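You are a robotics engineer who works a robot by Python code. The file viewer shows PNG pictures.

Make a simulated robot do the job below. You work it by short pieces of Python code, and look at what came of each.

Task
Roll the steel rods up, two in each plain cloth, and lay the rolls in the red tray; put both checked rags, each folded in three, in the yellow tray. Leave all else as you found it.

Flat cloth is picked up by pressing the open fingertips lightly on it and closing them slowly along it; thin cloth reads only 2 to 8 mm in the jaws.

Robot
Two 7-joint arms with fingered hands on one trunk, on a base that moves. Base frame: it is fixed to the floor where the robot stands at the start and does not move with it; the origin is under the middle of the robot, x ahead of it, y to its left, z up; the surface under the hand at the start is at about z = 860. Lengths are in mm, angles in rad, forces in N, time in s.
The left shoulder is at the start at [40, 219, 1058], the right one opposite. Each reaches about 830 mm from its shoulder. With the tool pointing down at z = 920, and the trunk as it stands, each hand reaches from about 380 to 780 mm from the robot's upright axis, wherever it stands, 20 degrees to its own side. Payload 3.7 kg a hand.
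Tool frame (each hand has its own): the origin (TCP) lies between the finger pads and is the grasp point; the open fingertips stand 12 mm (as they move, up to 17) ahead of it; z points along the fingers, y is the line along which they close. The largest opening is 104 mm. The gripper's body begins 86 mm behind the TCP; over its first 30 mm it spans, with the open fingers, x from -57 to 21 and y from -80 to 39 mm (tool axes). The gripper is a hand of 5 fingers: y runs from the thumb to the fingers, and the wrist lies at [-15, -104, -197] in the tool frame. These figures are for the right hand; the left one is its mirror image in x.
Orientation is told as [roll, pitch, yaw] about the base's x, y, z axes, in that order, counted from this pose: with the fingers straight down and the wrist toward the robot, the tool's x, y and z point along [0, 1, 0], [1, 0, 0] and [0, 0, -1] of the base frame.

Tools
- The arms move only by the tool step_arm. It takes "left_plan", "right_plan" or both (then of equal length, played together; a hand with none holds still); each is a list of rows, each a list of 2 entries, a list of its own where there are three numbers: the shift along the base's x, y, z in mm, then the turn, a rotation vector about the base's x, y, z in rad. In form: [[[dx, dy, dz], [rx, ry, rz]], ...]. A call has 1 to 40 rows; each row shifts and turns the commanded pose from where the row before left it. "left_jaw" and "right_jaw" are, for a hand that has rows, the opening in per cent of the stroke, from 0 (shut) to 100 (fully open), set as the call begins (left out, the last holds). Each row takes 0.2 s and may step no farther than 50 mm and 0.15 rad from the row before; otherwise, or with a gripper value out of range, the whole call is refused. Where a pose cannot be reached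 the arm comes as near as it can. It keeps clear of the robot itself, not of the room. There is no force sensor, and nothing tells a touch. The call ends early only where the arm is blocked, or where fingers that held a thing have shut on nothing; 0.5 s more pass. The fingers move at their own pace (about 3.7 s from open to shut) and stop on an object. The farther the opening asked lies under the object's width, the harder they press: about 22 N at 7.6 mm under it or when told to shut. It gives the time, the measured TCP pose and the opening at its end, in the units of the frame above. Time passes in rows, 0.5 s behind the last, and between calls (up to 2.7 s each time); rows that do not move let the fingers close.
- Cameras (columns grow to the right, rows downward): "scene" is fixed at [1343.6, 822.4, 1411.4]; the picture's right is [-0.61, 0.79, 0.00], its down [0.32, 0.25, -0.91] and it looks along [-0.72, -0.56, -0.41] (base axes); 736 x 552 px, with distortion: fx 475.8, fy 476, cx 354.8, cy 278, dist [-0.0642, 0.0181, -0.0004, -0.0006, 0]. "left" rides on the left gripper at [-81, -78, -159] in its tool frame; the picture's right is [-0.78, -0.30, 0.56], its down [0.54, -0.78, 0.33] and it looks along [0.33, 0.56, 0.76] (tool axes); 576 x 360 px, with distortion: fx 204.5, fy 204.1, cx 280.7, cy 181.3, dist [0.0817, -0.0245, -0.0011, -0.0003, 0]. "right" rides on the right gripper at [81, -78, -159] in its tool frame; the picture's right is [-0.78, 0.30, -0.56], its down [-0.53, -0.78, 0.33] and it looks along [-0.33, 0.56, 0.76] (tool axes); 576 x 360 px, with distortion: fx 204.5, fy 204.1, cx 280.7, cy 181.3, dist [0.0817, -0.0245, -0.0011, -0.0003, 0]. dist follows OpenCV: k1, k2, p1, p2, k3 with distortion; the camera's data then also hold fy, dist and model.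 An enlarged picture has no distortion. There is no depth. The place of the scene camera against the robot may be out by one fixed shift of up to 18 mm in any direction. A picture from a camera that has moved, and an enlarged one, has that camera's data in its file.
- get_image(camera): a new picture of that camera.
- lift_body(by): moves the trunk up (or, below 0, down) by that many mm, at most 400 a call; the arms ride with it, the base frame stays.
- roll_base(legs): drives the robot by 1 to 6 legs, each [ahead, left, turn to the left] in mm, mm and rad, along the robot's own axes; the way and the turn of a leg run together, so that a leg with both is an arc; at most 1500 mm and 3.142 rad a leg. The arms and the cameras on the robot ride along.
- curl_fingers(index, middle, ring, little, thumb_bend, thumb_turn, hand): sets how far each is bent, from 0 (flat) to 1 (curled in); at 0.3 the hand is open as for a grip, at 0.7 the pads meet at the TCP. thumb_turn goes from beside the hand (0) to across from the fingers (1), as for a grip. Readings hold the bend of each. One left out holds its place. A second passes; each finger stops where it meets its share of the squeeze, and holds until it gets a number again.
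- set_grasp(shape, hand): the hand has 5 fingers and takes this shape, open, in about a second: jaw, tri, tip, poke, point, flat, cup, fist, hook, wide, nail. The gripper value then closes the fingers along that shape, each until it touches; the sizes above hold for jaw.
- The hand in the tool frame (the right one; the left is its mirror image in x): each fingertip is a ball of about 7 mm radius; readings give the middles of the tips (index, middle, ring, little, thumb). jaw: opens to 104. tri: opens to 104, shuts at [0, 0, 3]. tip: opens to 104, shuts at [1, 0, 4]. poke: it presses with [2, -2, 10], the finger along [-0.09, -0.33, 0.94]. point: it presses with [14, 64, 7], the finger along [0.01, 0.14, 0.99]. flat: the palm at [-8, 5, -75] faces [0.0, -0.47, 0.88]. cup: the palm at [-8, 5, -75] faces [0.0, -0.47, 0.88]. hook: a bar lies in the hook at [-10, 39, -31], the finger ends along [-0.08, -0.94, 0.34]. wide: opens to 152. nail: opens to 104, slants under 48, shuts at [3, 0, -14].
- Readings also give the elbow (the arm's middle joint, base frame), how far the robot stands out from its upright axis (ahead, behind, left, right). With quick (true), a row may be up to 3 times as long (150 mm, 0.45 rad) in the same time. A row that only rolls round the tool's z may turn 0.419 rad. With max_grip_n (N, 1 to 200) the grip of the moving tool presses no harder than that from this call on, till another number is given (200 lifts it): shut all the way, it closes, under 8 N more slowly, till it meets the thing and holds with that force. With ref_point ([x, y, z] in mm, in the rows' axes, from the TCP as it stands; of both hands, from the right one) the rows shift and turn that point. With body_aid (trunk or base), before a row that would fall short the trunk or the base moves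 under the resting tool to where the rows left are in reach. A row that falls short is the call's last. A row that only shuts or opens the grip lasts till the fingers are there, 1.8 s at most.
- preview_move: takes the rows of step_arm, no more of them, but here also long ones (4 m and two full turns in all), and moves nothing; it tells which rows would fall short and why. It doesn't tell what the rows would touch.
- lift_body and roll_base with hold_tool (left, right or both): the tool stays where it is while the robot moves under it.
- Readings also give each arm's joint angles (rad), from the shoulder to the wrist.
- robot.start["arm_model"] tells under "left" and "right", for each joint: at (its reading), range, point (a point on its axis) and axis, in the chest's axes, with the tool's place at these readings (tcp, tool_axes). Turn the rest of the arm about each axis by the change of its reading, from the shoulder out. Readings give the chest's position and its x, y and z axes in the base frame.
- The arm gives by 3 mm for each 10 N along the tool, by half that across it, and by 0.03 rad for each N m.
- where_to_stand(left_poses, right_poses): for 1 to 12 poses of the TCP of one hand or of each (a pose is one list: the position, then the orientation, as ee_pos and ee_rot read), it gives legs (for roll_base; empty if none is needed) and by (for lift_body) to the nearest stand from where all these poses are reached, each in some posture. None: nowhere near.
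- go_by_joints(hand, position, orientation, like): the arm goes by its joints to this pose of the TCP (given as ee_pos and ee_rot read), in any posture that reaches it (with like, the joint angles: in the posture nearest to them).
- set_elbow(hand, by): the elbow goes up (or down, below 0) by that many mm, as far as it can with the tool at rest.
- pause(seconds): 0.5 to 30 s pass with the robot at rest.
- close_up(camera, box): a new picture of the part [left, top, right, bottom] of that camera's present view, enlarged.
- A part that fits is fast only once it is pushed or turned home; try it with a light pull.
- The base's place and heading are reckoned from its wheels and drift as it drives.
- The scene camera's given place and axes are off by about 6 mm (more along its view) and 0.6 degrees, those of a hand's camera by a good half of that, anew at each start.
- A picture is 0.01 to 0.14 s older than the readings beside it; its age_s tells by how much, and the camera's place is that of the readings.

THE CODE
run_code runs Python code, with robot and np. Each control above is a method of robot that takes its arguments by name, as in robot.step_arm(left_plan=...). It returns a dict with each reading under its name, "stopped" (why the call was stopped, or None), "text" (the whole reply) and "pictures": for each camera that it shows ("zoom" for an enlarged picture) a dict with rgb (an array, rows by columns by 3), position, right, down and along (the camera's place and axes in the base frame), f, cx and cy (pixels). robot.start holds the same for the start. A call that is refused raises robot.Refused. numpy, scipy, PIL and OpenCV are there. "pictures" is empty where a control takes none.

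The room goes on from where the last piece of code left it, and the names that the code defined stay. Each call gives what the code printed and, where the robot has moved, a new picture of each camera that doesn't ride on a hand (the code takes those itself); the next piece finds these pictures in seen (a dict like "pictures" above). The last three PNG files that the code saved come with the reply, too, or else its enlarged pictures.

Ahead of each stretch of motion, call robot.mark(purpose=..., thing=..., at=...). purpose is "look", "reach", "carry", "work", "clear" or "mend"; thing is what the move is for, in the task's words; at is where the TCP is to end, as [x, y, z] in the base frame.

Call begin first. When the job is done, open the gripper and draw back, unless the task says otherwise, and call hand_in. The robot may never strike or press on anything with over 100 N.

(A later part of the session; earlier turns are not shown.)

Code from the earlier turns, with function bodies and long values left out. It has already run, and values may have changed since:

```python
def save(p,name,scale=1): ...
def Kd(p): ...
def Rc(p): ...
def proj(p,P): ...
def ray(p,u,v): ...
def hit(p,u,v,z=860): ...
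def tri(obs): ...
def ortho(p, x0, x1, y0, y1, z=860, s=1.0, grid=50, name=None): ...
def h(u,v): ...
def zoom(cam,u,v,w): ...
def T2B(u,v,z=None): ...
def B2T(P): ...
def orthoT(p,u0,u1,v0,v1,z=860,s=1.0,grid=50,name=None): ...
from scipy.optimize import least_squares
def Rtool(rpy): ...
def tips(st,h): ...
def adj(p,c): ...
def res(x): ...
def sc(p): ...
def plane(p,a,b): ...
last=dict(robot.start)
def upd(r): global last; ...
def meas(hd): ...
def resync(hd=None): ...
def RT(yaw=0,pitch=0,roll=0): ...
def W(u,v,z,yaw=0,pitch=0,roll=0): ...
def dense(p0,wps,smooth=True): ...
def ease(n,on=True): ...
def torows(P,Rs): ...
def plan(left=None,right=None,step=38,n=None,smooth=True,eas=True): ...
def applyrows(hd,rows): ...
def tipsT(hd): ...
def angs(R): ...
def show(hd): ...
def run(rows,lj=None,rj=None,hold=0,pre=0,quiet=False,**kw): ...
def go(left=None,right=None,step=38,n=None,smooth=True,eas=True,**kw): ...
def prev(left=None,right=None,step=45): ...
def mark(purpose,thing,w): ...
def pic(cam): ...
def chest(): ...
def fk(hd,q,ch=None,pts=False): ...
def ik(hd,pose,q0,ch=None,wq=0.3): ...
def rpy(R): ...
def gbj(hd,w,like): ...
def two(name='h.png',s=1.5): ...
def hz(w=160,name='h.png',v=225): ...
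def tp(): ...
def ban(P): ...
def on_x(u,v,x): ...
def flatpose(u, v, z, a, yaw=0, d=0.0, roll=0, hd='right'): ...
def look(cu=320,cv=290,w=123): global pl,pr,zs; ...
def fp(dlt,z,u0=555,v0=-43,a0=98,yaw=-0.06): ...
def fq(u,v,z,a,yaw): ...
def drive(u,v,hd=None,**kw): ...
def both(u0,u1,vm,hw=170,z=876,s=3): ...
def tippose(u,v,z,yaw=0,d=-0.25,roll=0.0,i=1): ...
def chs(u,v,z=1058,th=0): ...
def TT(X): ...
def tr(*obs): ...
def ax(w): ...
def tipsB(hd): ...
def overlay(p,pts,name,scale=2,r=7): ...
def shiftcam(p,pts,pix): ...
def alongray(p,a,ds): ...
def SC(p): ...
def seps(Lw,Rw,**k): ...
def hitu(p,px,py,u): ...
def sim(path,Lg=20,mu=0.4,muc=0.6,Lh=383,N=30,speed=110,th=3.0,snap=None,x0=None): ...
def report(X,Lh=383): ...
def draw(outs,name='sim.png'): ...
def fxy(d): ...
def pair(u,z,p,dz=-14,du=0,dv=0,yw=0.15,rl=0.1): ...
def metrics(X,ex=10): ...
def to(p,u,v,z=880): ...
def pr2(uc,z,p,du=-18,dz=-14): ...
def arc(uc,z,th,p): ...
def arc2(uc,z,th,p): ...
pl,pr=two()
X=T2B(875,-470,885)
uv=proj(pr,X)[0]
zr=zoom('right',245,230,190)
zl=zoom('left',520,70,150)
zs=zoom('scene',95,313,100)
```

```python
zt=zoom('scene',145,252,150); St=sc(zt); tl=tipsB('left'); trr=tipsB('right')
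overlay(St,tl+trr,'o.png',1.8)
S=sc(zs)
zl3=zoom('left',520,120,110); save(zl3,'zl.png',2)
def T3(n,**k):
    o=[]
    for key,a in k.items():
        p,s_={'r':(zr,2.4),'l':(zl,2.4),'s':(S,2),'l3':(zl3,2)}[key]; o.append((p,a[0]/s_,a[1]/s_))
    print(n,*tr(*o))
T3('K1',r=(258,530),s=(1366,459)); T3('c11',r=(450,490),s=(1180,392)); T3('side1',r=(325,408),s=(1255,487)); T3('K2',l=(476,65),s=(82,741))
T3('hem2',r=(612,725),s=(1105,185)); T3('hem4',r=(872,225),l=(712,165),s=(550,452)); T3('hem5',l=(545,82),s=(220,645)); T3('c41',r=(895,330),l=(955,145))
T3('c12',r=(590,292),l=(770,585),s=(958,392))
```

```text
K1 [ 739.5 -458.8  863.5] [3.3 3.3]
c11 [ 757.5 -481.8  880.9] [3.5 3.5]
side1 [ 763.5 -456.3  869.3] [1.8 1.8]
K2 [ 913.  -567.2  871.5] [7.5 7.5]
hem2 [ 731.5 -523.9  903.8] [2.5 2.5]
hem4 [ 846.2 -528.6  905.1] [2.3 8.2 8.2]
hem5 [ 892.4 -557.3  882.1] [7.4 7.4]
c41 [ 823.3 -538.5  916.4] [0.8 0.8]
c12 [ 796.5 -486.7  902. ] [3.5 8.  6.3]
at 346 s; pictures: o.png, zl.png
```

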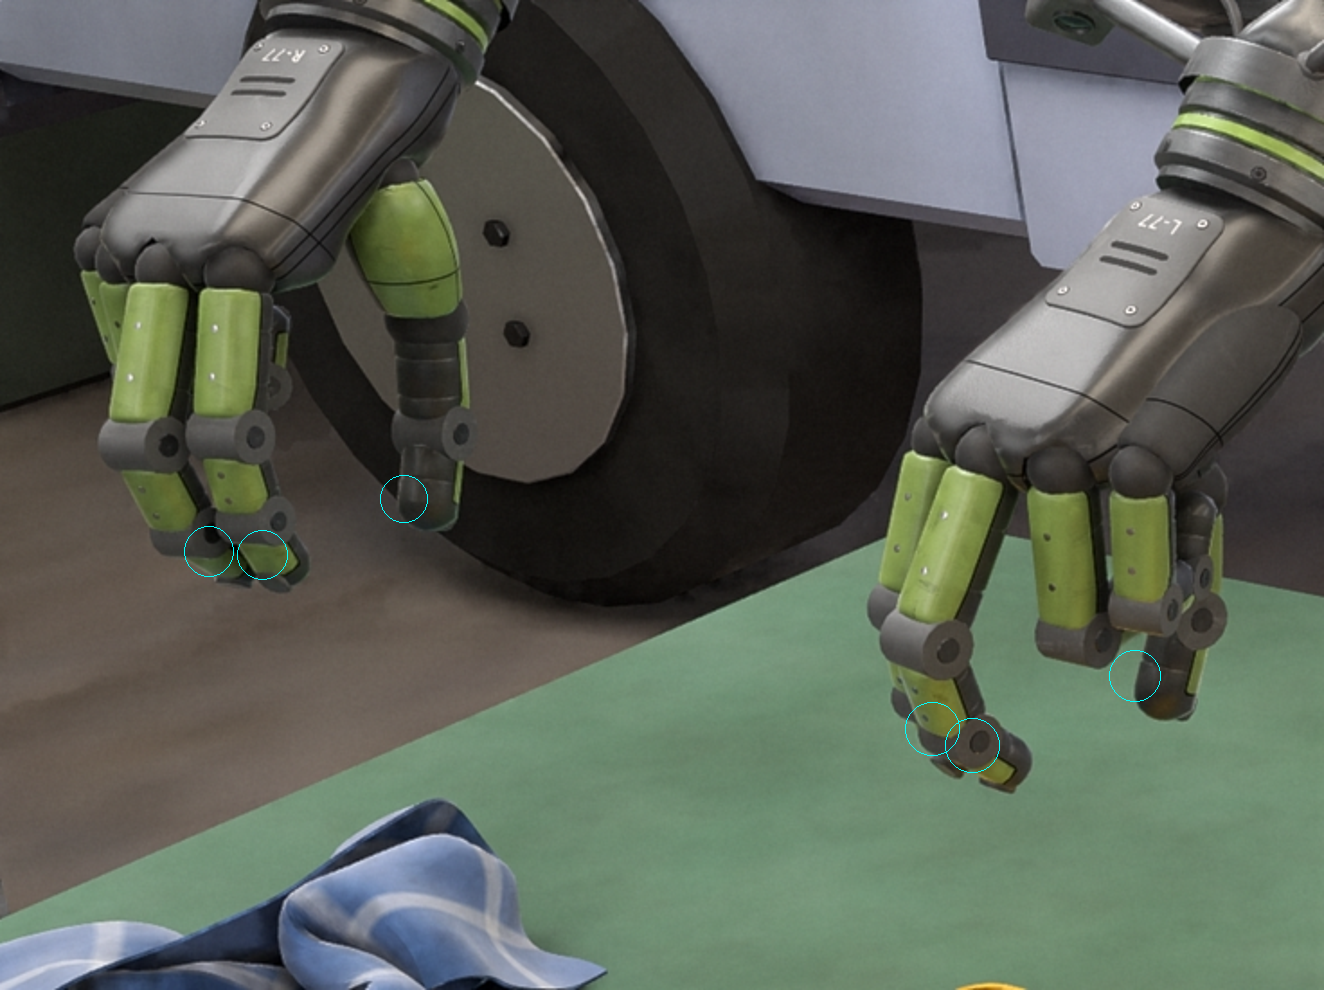

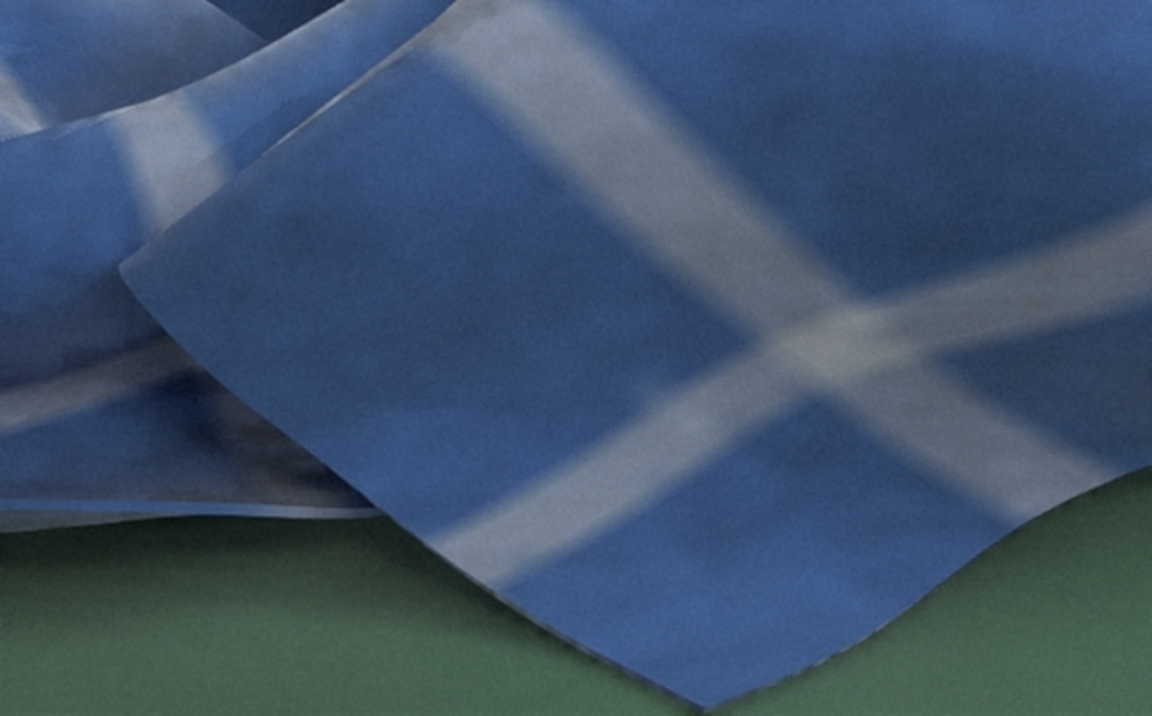

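```python
obs=[(1005,765),(1165,693),(282,567),(228,563),(428,505)]; pts=[tl[1],tl[2]]+trr
def f3(d):
    q=dict(St); q['position']=St['position']+d
    return np.r_[np.concatenate([proj(q,X)[0]*1.8-np.array(o) for X,o in zip(pts,obs)]),d[2]*1.5]
dS=least_squares(f3,np.zeros(3)).x; print(TT(dS),f3(dS).round(1))
S=SC(zs)
T3('K1',r=(258,530),s=(1366,459),l3=(703,708)); T3('K1',r=(258,530),s=(1366,459)); T3('c11',r=(450,490),s=(1180,392),l3=(835,350)); T3('side1',r=(325,408),s=(1255,487),l3=(462,565)); T3('hem1',r=(402,612),l3=(1065,498));T3('K2',l=(476,65),s=(82,741))
T3('hem2',r=(612,725),s=(1105,185)); T3('hem4',r=(872,225),l=(712,165),s=(550,452)); T3('hem5',l=(545,82),s=(220,645)); T3('c41',r=(895,330),l=(955,145))
T3('c12',r=(590,292),l=(770,585),s=(958,392))
T3('edge fold',r=(460,213),l3=(120,268),s=(1080,492))
for n,a in [('s a',(965,640)),('s b',(660,750)),('s0',(1225,525)),('K3',(425,1040)),('K4',(150,970))]: print(n,TT(hit(S,a[0]/2,a[1]/2,900 if n[0]=='s' else 868)))
```

```text
[ -6.6 -17.2  -1.2] [-1.  -3.3  1.6 -2.8  1.   0.8  1.2  0.9 -2.9  5.7 -1.8]
K1 [ 739.6 -463.   869.9] [2.4 2.  3.7]
K1 [ 740.6 -460.8  868.9] [0.1 0.1]
c11 [ 756.9 -486.3  887.1] [3.  2.6 4.7]
side1 [ 762.7 -460.8  875.2] [3.4 1.8 3.7]
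hem1 [ 735.1 -487.8  887.9] [0.8 0.8]
K2 [ 913.1 -568.3  875. ] [4.2 4.2]
hem2 [ 732.8 -525.2  908.1] [0.8 0.8]
hem4 [ 846.4 -529.4  907.7] [2.6 5.9 4. ]
hem5 [ 892.7 -558.6  885.4] [4.1 4.1]
c41 [ 823.3 -538.5  916.4] [0.8 0.8]
c12 [ 796.8 -487.6  904.9] [4.3 5.6 2.7]
edge fold [ 801.1 -458.1  893.5] [2.6 4.8 2.9]
s a [ 858.3 -412.4  900. ]
s b [ 904.6 -424.8  900. ]
s0 [ 810.9 -407.6  900. ]
K3 [ 947.  -433.2  868. ]
K4 [ 951.5 -491.9  868. ]
at 346 s; pictures: none, as the robot has not moved
```

```python
chn=chs(207,-355)
gK1=W(748,-480,889,0.2,-0.6,0.0); gK2=W(890,-560,882,0.8,0.28,-0.28)
for hd,w in (('left',gK1),('right',gK2),('right',W(890,-560,882,0.8,0.28,-0.1)),('right',W(890,-560,882,0.6,0.25,-0.2)),('right',W(890,-560,882,1.0,0.3,-0.3))):
    for c in (chs(171,-375),chn):
        q,e=ik(hd,w,last[hd+'_joint angles'],c); print(hd,q.round(2),round(e,1))
def campos(hd,w): return TT(w[0]+w[1]@np.array([81 if hd=='right' else -81,-78,-159]))
def wrist(hd,w): return TT(w[0]+w[1]@np.array([-15 if hd=='right' else 15,-104,-197]))
print(campos('left',gK1),wrist('left',gK1),campos('right',gK2),wrist('right',gK2))
```

```text
left [ 1.53 -0.13 -1.74  1.4   0.33 -1.67  1.78] 0.0
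left [ 1.53 -0.19 -1.75  1.45  0.36 -1.77  1.83] 0.0
right [ 1.62  0.02 -1.47  0.13  1.54 -1.18 -0.82] 5.9
right [ 1.67  0.34 -1.66  0.74  1.61 -1.16 -0.52] 0.0
right [ 1.61  0.05 -1.29  0.13  1.48 -1.24 -0.79] 23.1
right [ 1.63  0.15 -1.51  0.26  1.69 -1.31 -0.75] 0.0
right [ 1.62  0.02 -1.46  0.13  1.51 -1.18 -0.59] 8.7
right [ 1.67  0.32 -1.67  0.69  1.61 -1.17 -0.31] 0.0
right [ 1.62  0.03 -1.42  0.13  1.56 -1.2  -1.06] 6.6
right [ 1.65  0.34 -1.62  0.72  1.65 -1.18 -0.76] 0.0
[ 613.  -590.   976.2] [ 551.9 -504.5  992.9] [ 775.5 -503.1 1028.9] [ 828.9 -565.5 1096.7]
at 346 s; pictures: none, as the robot has not moved
```

```python
hov=W(892,-556,935,0.8,0.24,-0.28)
mark('reach','blue checked rag, far corner',gK2)
drive(206,-362)
r=prev(right=[W(860,-545,985,0.55,0.1,-0.15),hov])
if 'every row' in r['text']:
    go(right=[W(860,-545,985,0.55,0.1,-0.15),hov],step=32,rj=32); tp()
    pl,pr=two()
    X=T2B(890,-560,895)
    uv=proj(pl,X)[0]; zl=zoom('left',uv[0],uv[1],130); save(zl,'zl.png',2)
    uv=proj(pr,X)[0]; zr=zoom('right',uv[0],uv[1],170); save(zr,'zr.png',2)
    zs=zoom('scene',75,305,85); save(zs,'s.png',1.8)
```

```text
leg [34.788 13.448 -0.001] at [ 201.4 -361.8] 0.002 None [650.0, 400.0, 470.0, 470.0]
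left T [ 791.5 -226.2  999.6] ypr [-0.086 -0.096 -0.054] err [0. 0. 0.] w 46.9 q [ 1.74  0.66 -1.38  1.64  1.17 -1.35  0.93] t 347.2
right T [ 795.  -496.4 1008.9] ypr [ 0.115 -0.1    0.054] err [0. 0. 0.] w 46.0 q [ 2.02  0.66 -1.76  1.62  1.38 -1.12  0.95] t 347.2
every row is in reach
right fingertips at the last pose, as now bent (base frame): [[999.0, -322.0, 922.0], [1015.0, -329.0, 927.0], [1003.0, -348.0, 995.0], [1011.0, -352.0, 1005.0], [975.0, -377.0, 940.0]]
right T [ 891.6 -555.8  935.7] ypr [ 0.799  0.242 -0.281] err [-0.4  0.2  0.7] w 34.5 q [ 1.77  0.33 -1.67  0.74  1.66 -1.21 -0.51] t 349.3
left [[820.9, -236.7, 999.6], [823.2, -220.7, 998.9], [760.8, -223.6, 994.4]] [0.52, 0.52, 0.95, 0.96, 0.52, 1.0]
right [[901.9, -535.8, 923.7], [914.6, -546.5, 928.3], [874.7, -574.5, 938.6]] [0.57, 0.57, 0.95, 0.96, 0.56, 1.0]
at 349 s; pictures: scene, zl.png, zr.png, s.png
```

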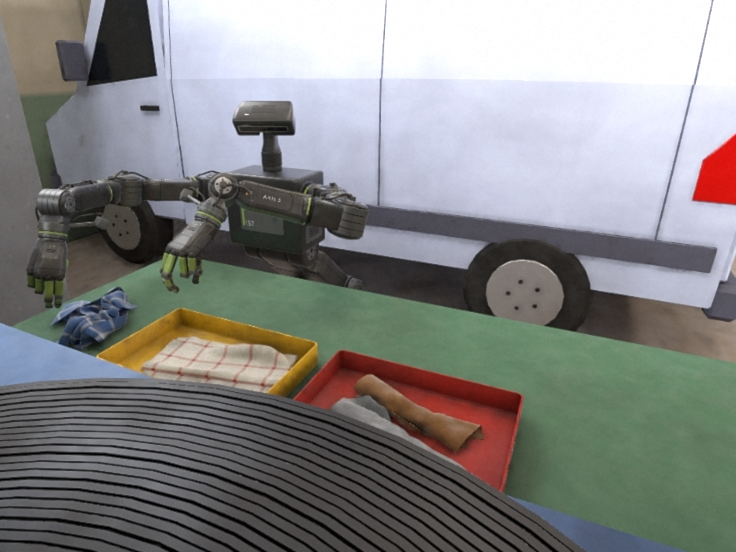

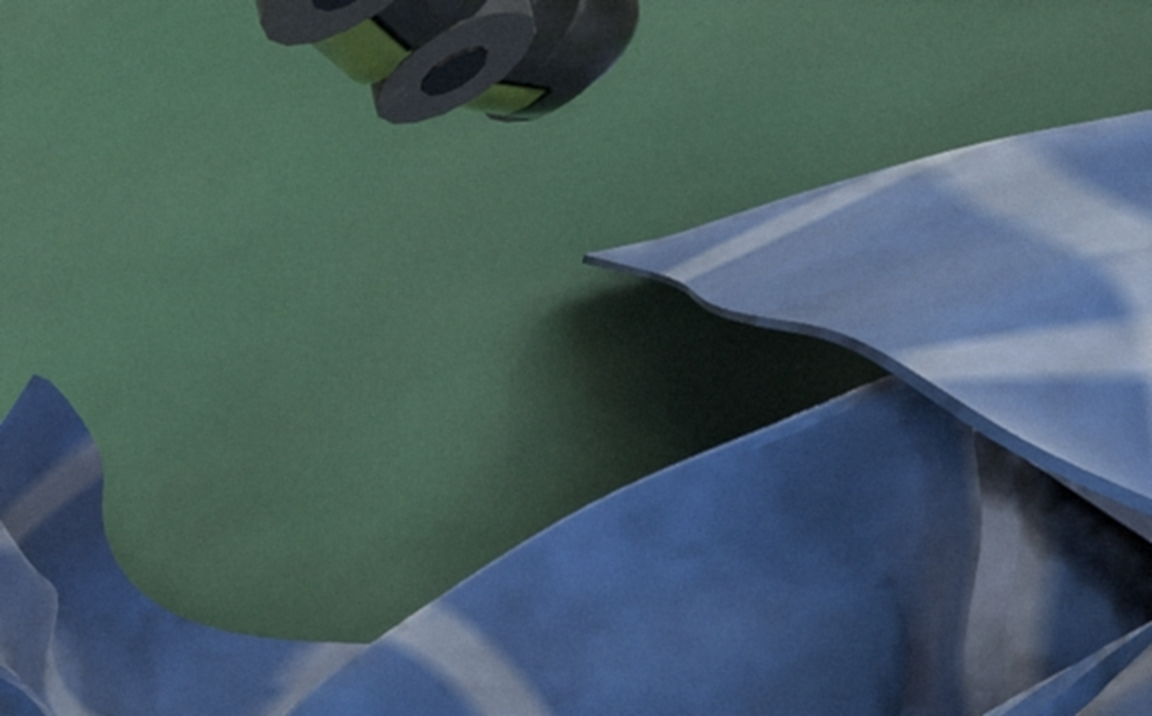

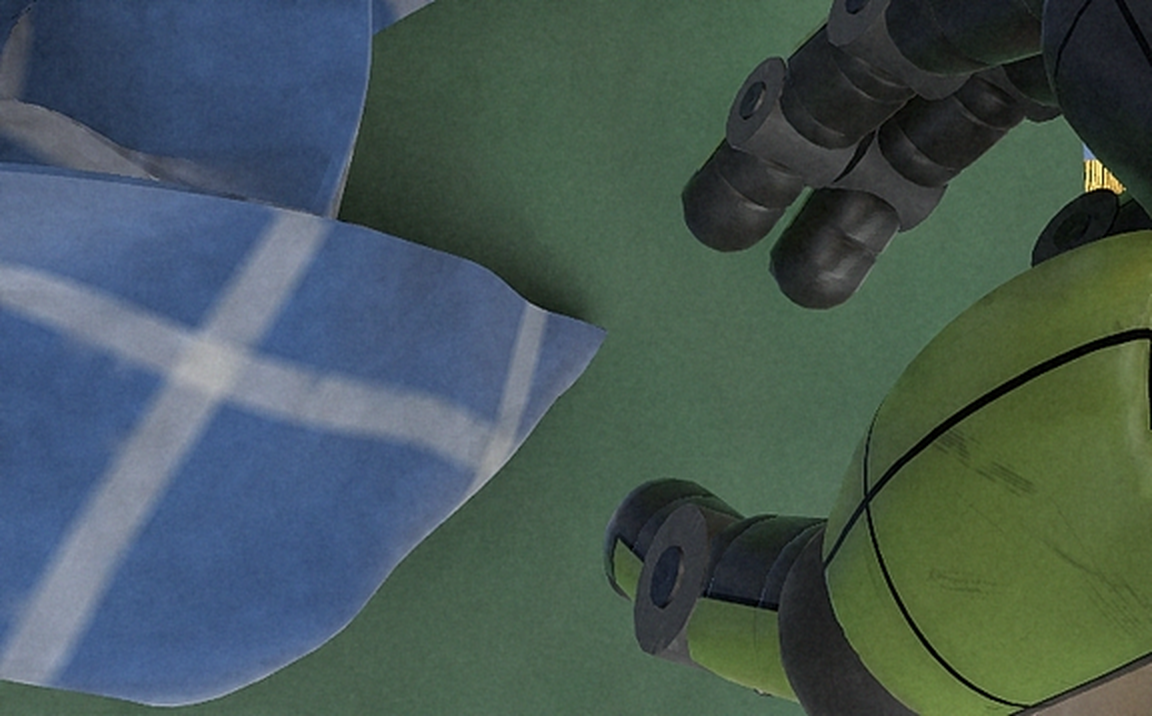

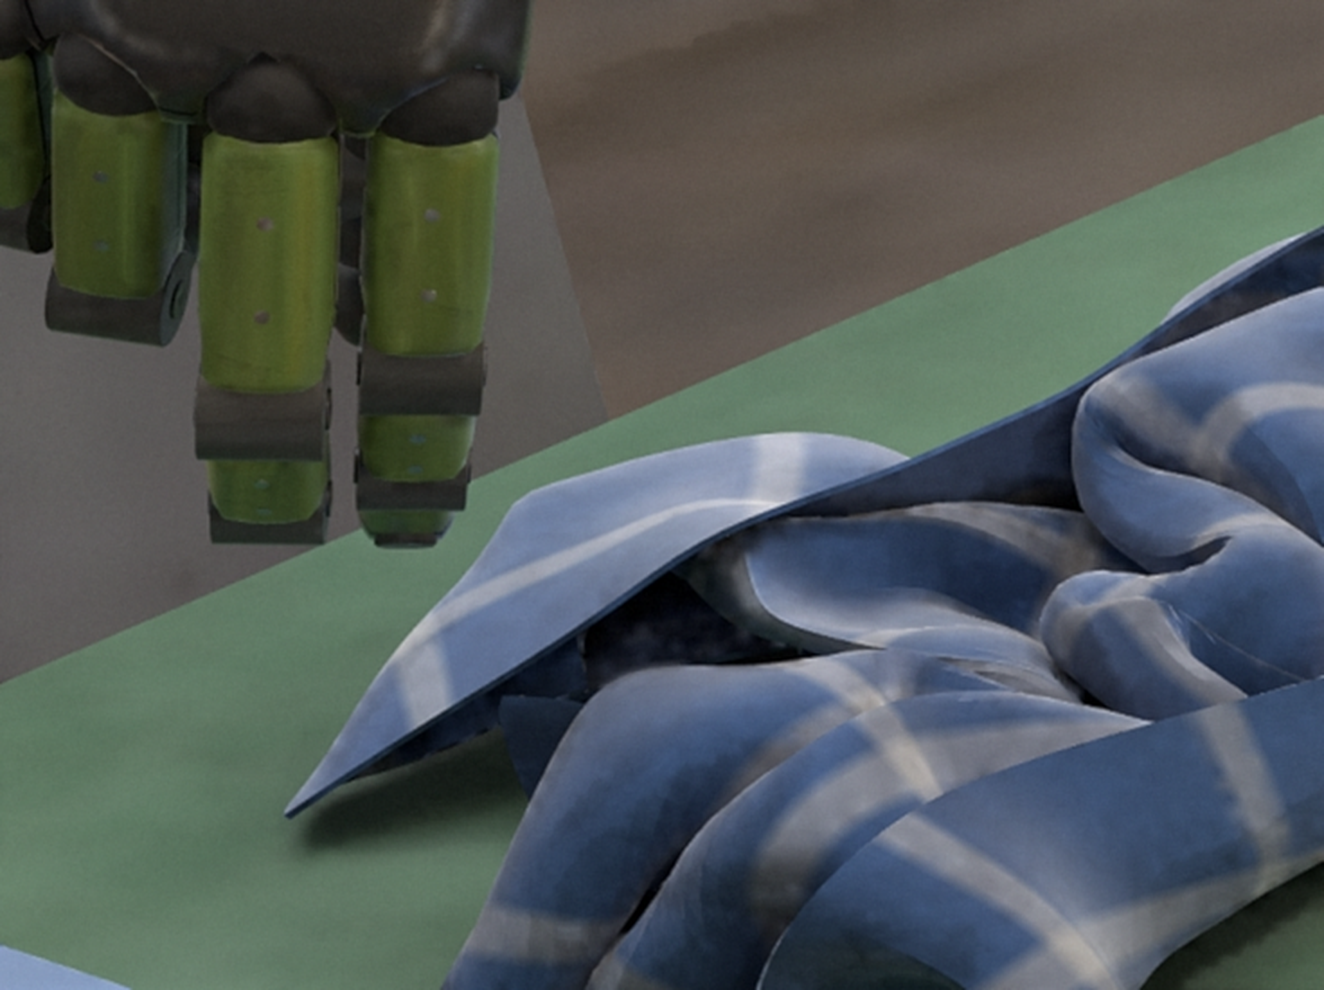

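```python
trr=tipsB('right'); S=sc(zs)
print([(proj(S,t)[0]*1.8).round() for t in trr],[(proj(zr,t)[0]*2).round() for t in trr],[(proj(zl,t)[0]*2).round() for t in trr])
S=shiftcam(S,trr[:2],[(408/1.8,497/1.8),(272/1.8,490/1.8)])
R2=shiftcam(zr,trr,[(728/2,205/2),(820/2,260/2),(665/2,535/2)])
F={'K2':((606,330),(288,816),(583,260)),'hem5':((536,308),(432,715),(680,280)),'c51':((492,455),(420,630),(935,160)),'hem4':((303,215),(785,505),(885,362)),'c41':((212,368),(778,497),None)}
for n,(a,b,c) in F.items():
    o=[(R2,a[0]/2,a[1]/2),(S,b[0]/1.8,b[1]/1.8)]
    print(n,tr(*o),tr(o[0],(zl,c[0]/2,c[1]/2)) if c else '')
```

```text
[array([360., 503.]), array([230., 497.]), array([342., 308.])] [array([732., 217.]), array([821., 274.]), array([669., 557.])] [array([497., 149.]), array([492.,  36.]), array([1118., -199.])]
shift [ 2.6 -7.7 -1.6] [-1.7 -0.2  1.7  0.2  0.4]
shift [-1.9 -1.5  2.8] [ 0.4 -0.8 -1.5  0.3  0.9  0.5 -0.2]
K2 (array([ 916.2, -566. ,  866.5]), array([0.2, 0.2])) (array([ 905.5, -560.4,  886.6]), array([2.1, 2.1]))
hem5 (array([ 895.6, -556.2,  876.9]), array([0.1, 0.1])) (array([ 885.7, -551.2,  896.2]), array([1.6, 1.6]))
c51 (array([ 881.9, -577.5,  881.2]), array([0., 0.])) (array([ 874.2, -570.6,  899.9]), array([2.3, 2.3]))
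hem4 (array([ 847.1, -530. ,  898.6]), array([0.3, 0.3])) (array([ 842.9, -527.3,  915.9]), array([2.5, 2.5]))
c41 (array([ 835.5, -550. ,  890.5]), array([0.2, 0.2]))
at 349 s; pictures: none, as the robot has not moved
```

```python
gK2=W(884.5,-565.5,882,0.95,0.22,-0.2)
pre=W(888,-561,905,0.92,0.22,-0.22)
r=prev(right=[pre,gK2])
if 'every row' in r['text']:
    mark('reach','blue checked rag, far corner',gK2)
    go(right=[pre,gK2],step=16); tp()
    X=gK2[0]
    pl,pr=pic('left'),pic('right')
    uv=proj(pl,X)[0]; zl=zoom('left',uv[0],uv[1]-5,110); save(zl,'zl.png',2)
    uv=proj(pr,X)[0]; zr=zoom('right',uv[0],uv[1],170); save(zr,'zr.png',2)
    zs=zoom('scene',70,312,70); save(zs,'s.png',1.5)
```

```text
every row is in reach
right fingertips at the last pose, as now bent (base frame): [[988.0, -337.0, 872.0], [1004.0, -343.0, 875.0], [1001.0, -360.0, 942.0], [1011.0, -364.0, 950.0], [977.0, -384.0, 885.0]]
right T [ 883.6 -565.3  882.4] ypr [ 0.947  0.218 -0.198] err [-0.9  0.2  0.4] w 34.5 q [ 1.67  0.39 -1.64  0.74  1.76 -1.16 -0.7 ] t 350.9
left [[820.7, -236.8, 999.6], [823.1, -220.8, 998.9], [760.7, -223.6, 994.4]] [0.52, 0.52, 0.95, 0.96, 0.52, 1.0]
right [[890.6, -543.4, 871.5], [904.8, -552.6, 874.8], [869.3, -586.2, 884.6]] [0.57, 0.57, 0.95, 0.96, 0.56, 1.0]
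at 351 s; pictures: scene, zl.png, zr.png, s.png
```

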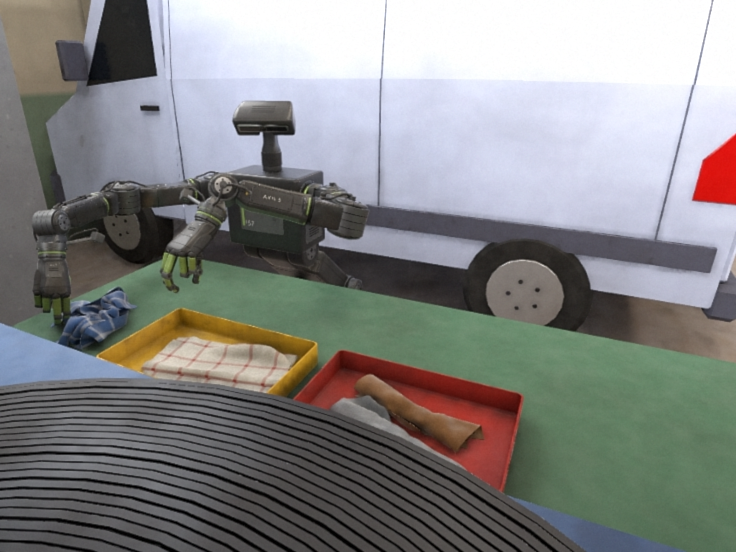

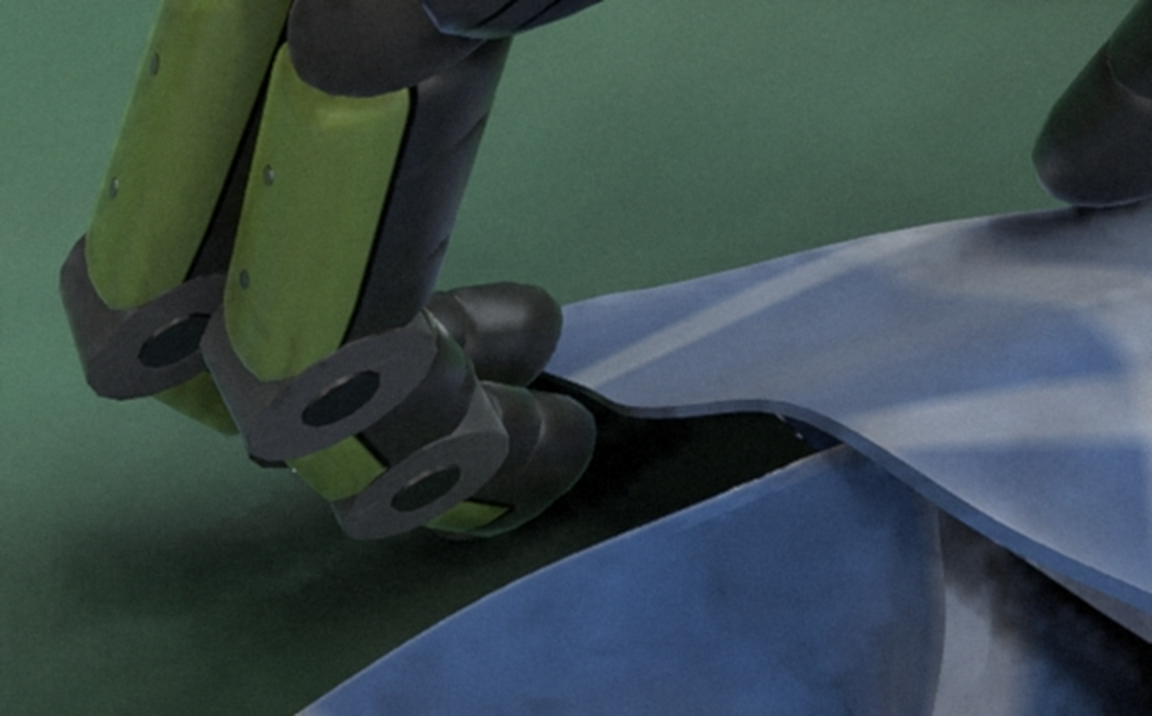

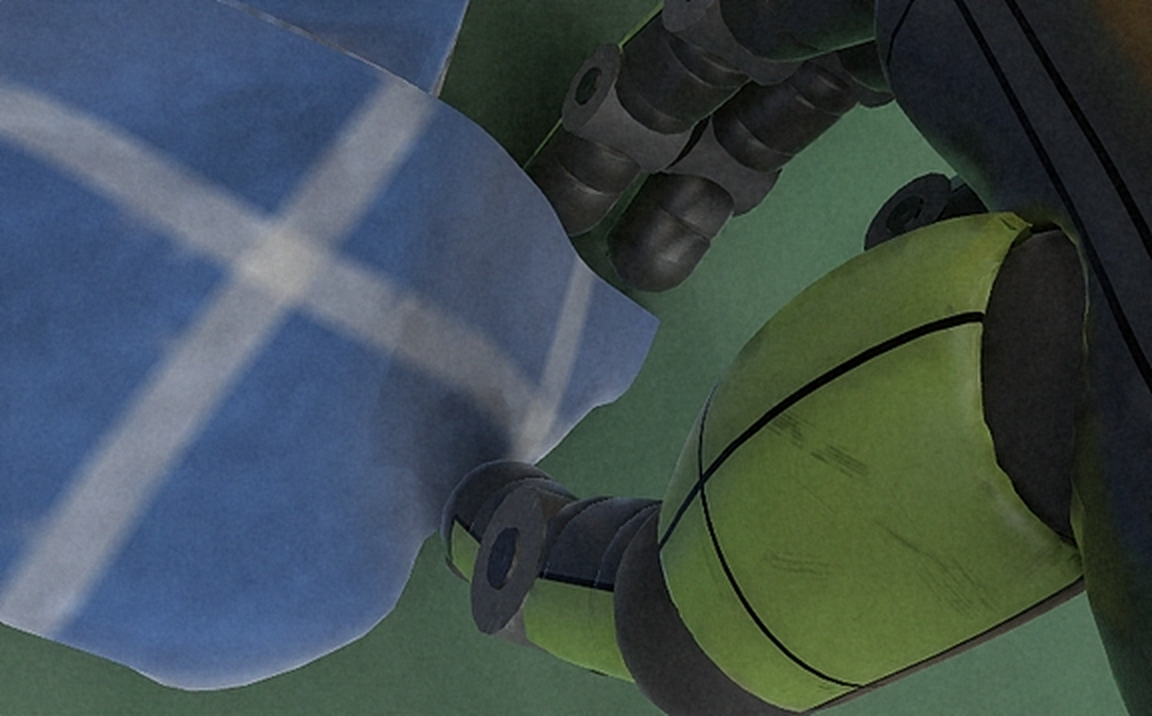

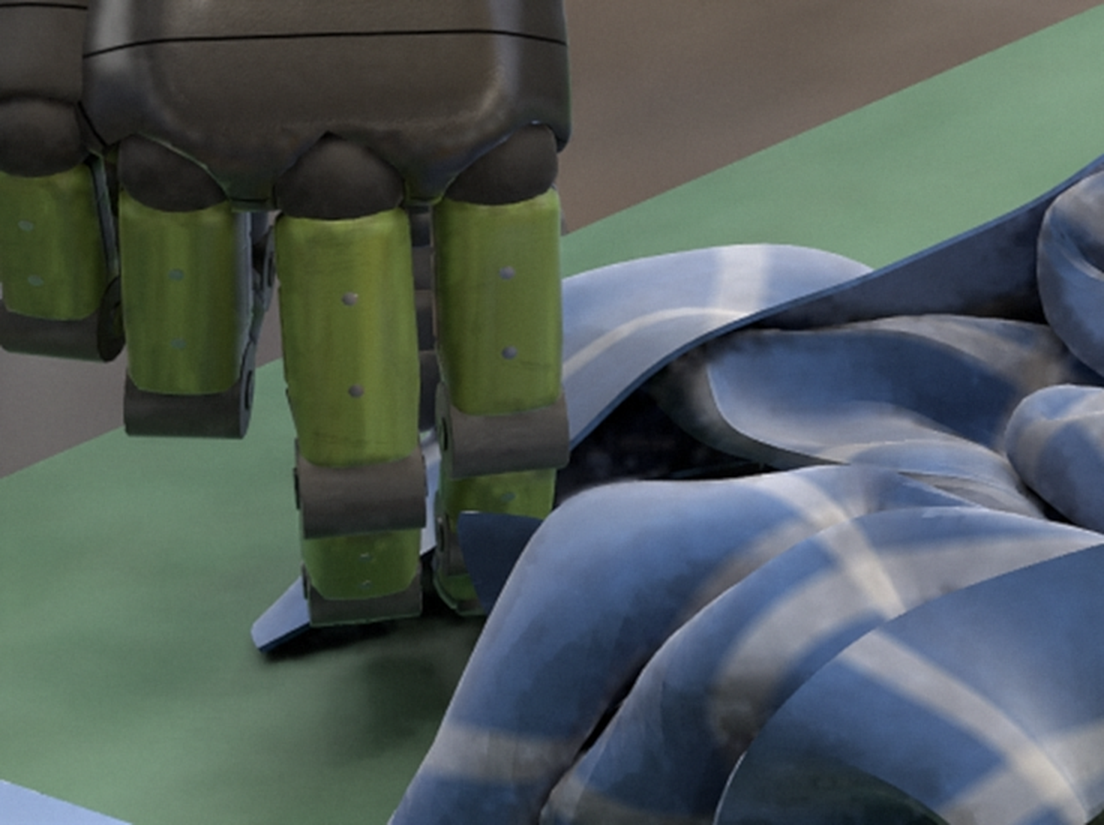

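```python
g2=W(875,-561.5,882.3,0.97,0.27,-0.08)
r=prev(right=[g2])
if 'every row' in r['text']:
    go(right=[g2],n=3); tp()
    go(right=[g2],n=1,rj=0,hold=5,max_grip_n=10); tp()
    X=g2[0]
    uv=proj(pic('left'),X)[0]; zl=zoom('left',uv[0],uv[1]-5,110); save(zl,'zl.png',2)
    uv=proj(pic('right'),X)[0]; zr=zoom('right',uv[0],uv[1],170); save(zr,'zr.png',2)
    zs=zoom('scene',70,312,70); save(zs,'s.png',1.5)
```

```text
every row is in reach
right fingertips at the last pose, as now bent (base frame): [[977.0, -336.0, 872.0], [993.0, -342.0, 873.0], [998.0, -359.0, 939.0], [1009.0, -362.0, 946.0], [967.0, -382.0, 887.0]]
right T [ 874.4 -562.3  883. ] ypr [ 0.968  0.265 -0.08 ] err [-0.6 -0.8  0.7] w 34.5 q [ 1.66  0.29 -1.6   0.52  1.82 -1.31 -0.79] t 352.6
left [[820.8, -236.8, 999.6], [823.2, -220.8, 998.9], [760.8, -223.7, 994.4]] [0.52, 0.52, 0.95, 0.96, 0.52, 1.0]
right [[880.3, -540.2, 871.9], [894.7, -549.5, 873.2], [860.4, -583.2, 886.3]] [0.57, 0.57, 0.95, 0.96, 0.56, 1.0]
right T [ 874.6 -562.4  883.1] ypr [ 0.966  0.265 -0.08 ] err [-0.4 -0.9  0.8] w 0.0 q [ 1.66  0.29 -1.6   0.52  1.82 -1.31 -0.79] t 355.9
left [[820.8, -236.8, 999.6], [823.2, -220.8, 998.9], [760.8, -223.7, 994.4]] [0.52, 0.52, 0.95, 0.96, 0.52, 1.0]
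right [[867.6, -558.9, 879.7], [882.0, -568.5, 879.9], [866.7, -574.0, 883.4]] [0.71, 0.72, 1.0, 1.0, 0.65, 1.0]
at 356 s; pictures: scene, zl.png, zr.png, s.png
```

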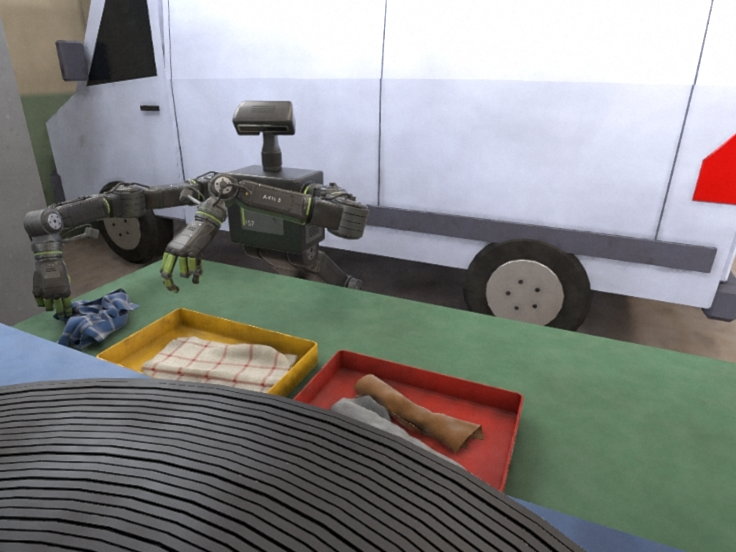

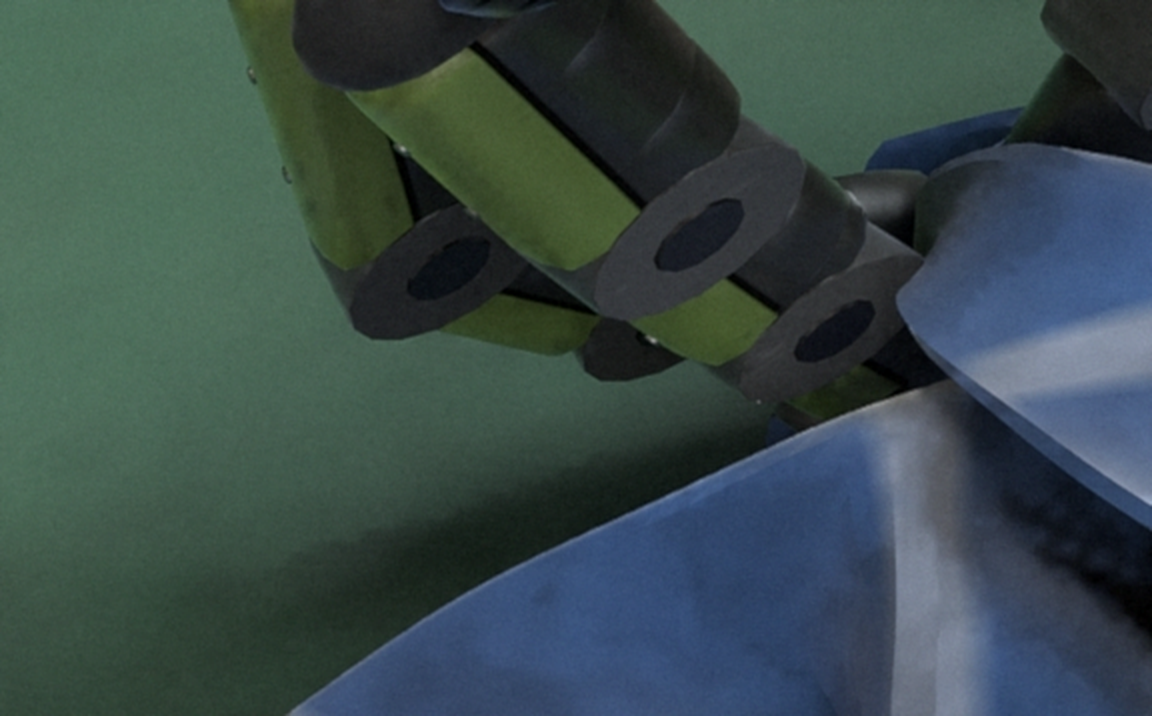

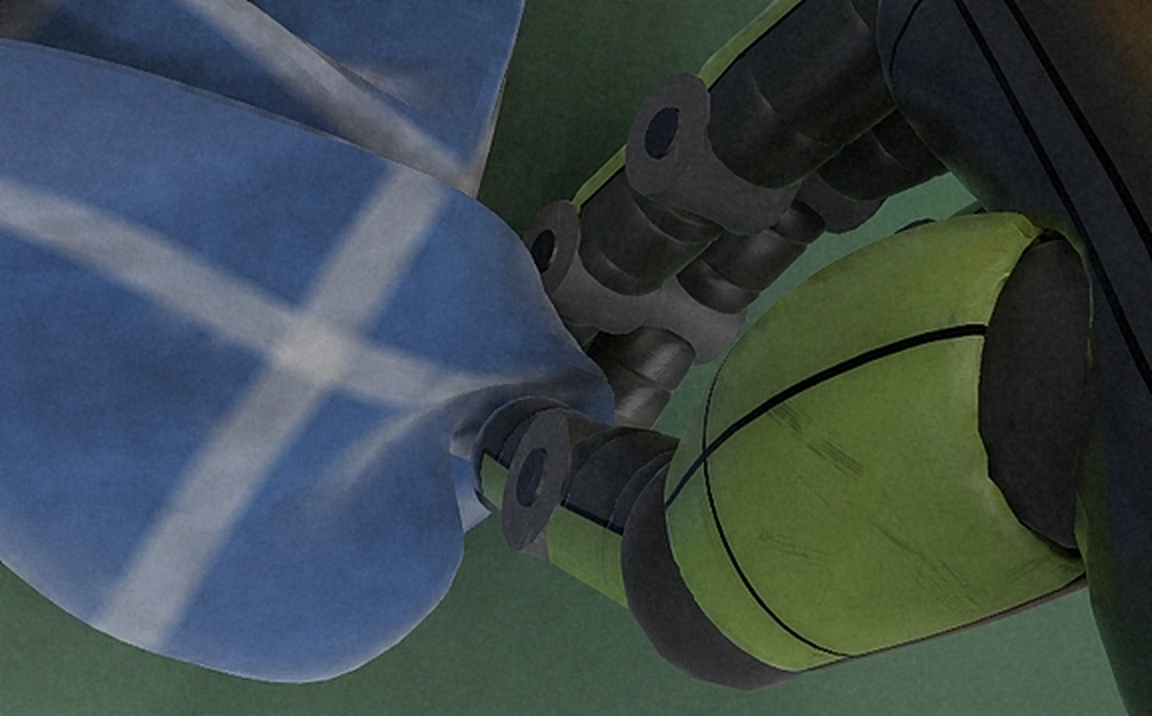

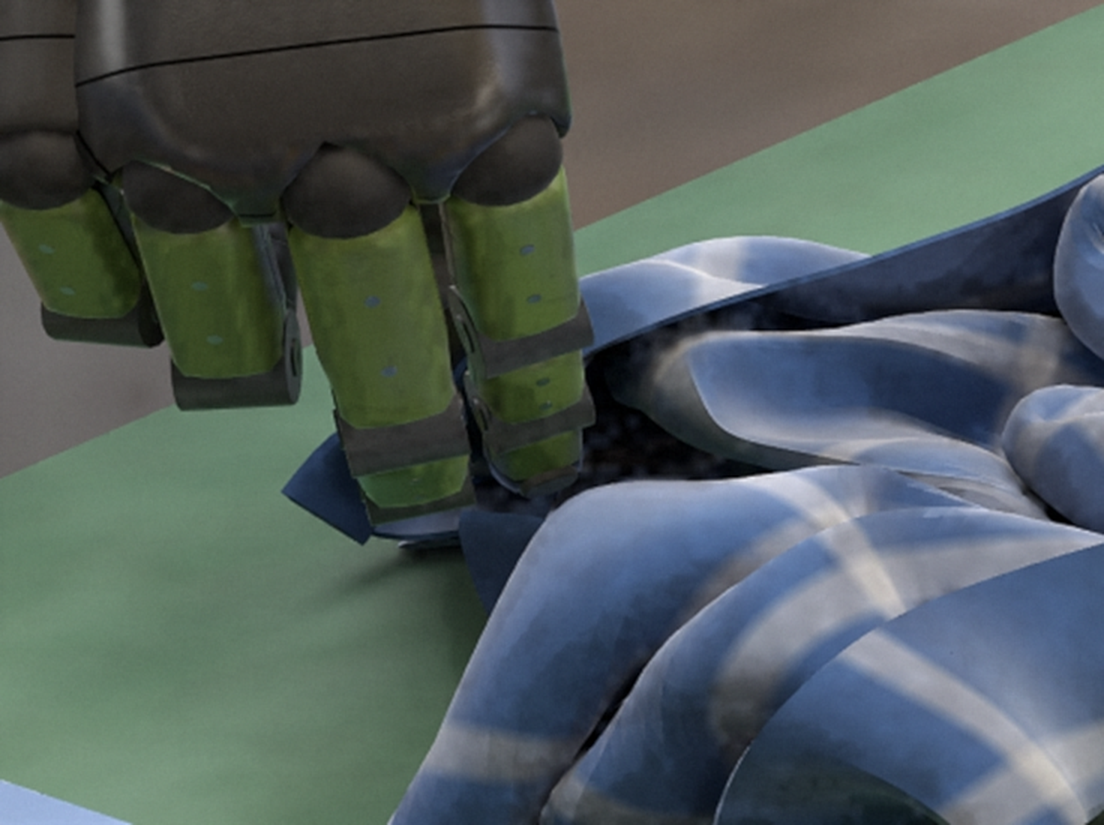

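```python
Rw=[W(870,-568,905,0.9,0.18,-0.05),W(855,-590,935,0.65,-0.05,0.05)]
hovL=W(722,-470,935,0.15,-0.55,0.0)
Lw=[W(745,-370,985,0.03,-0.35,-0.03),hovL]
r=prev(left=Lw,right=Rw)
if 'every row' in r['text']:
    mark('reach','blue checked rag, near corner',gK1)
    go(left=Lw,right=Rw,step=30,lj=40); tp()
    pl,pr=two()
    X=T2B(748,-478,882)
    uv=proj(pl,X)[0]; zl=zoom('left',uv[0],uv[1],170); save(zl,'zl.png',2)
    zs=zoom('scene',105,295,125); save(zs,'s.png',1.8)
```

```text
every row is in reach
left fingertips at the last pose, as now bent (base frame): [[836.0, -300.0, 948.0], [831.0, -285.0, 948.0], [765.0, -292.0, 979.0], [757.0, -283.0, 984.0], [784.0, -311.0, 917.0]]
right fingertips at the last pose, as now bent (base frame): [[956.0, -386.0, 933.0], [969.0, -396.0, 931.0], [978.0, -416.0, 999.0], [987.0, -424.0, 1003.0], [953.0, -401.0, 932.0]]
left T [ 721.4 -471.2  935. ] ypr [ 0.149 -0.552  0.002] err [-0.6 -1.2  0. ] w 42.2 q [ 1.65 -0.1  -1.66  1.66  0.49 -1.83  1.8 ] t 358.8
right T [ 853.9 -591.2  935.2] ypr [ 0.648 -0.051  0.05 ] err [-1.1 -1.2  0.2] w 0.0 q [ 1.71  0.7  -1.57  1.08  1.86 -1.04 -0.3 ] t 358.8
left [[749.0, -475.8, 946.5], [745.3, -459.6, 945.6], [698.2, -474.1, 917.2]] [0.54, 0.54, 0.95, 0.96, 0.53, 1.0]
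right [[849.1, -584.7, 932.7], [859.6, -598.2, 930.8], [843.0, -599.0, 931.1]] [0.71, 0.72, 1.0, 1.0, 0.65, 1.0]
at 359 s; pictures: scene, h.png, zl.png, s.png
```

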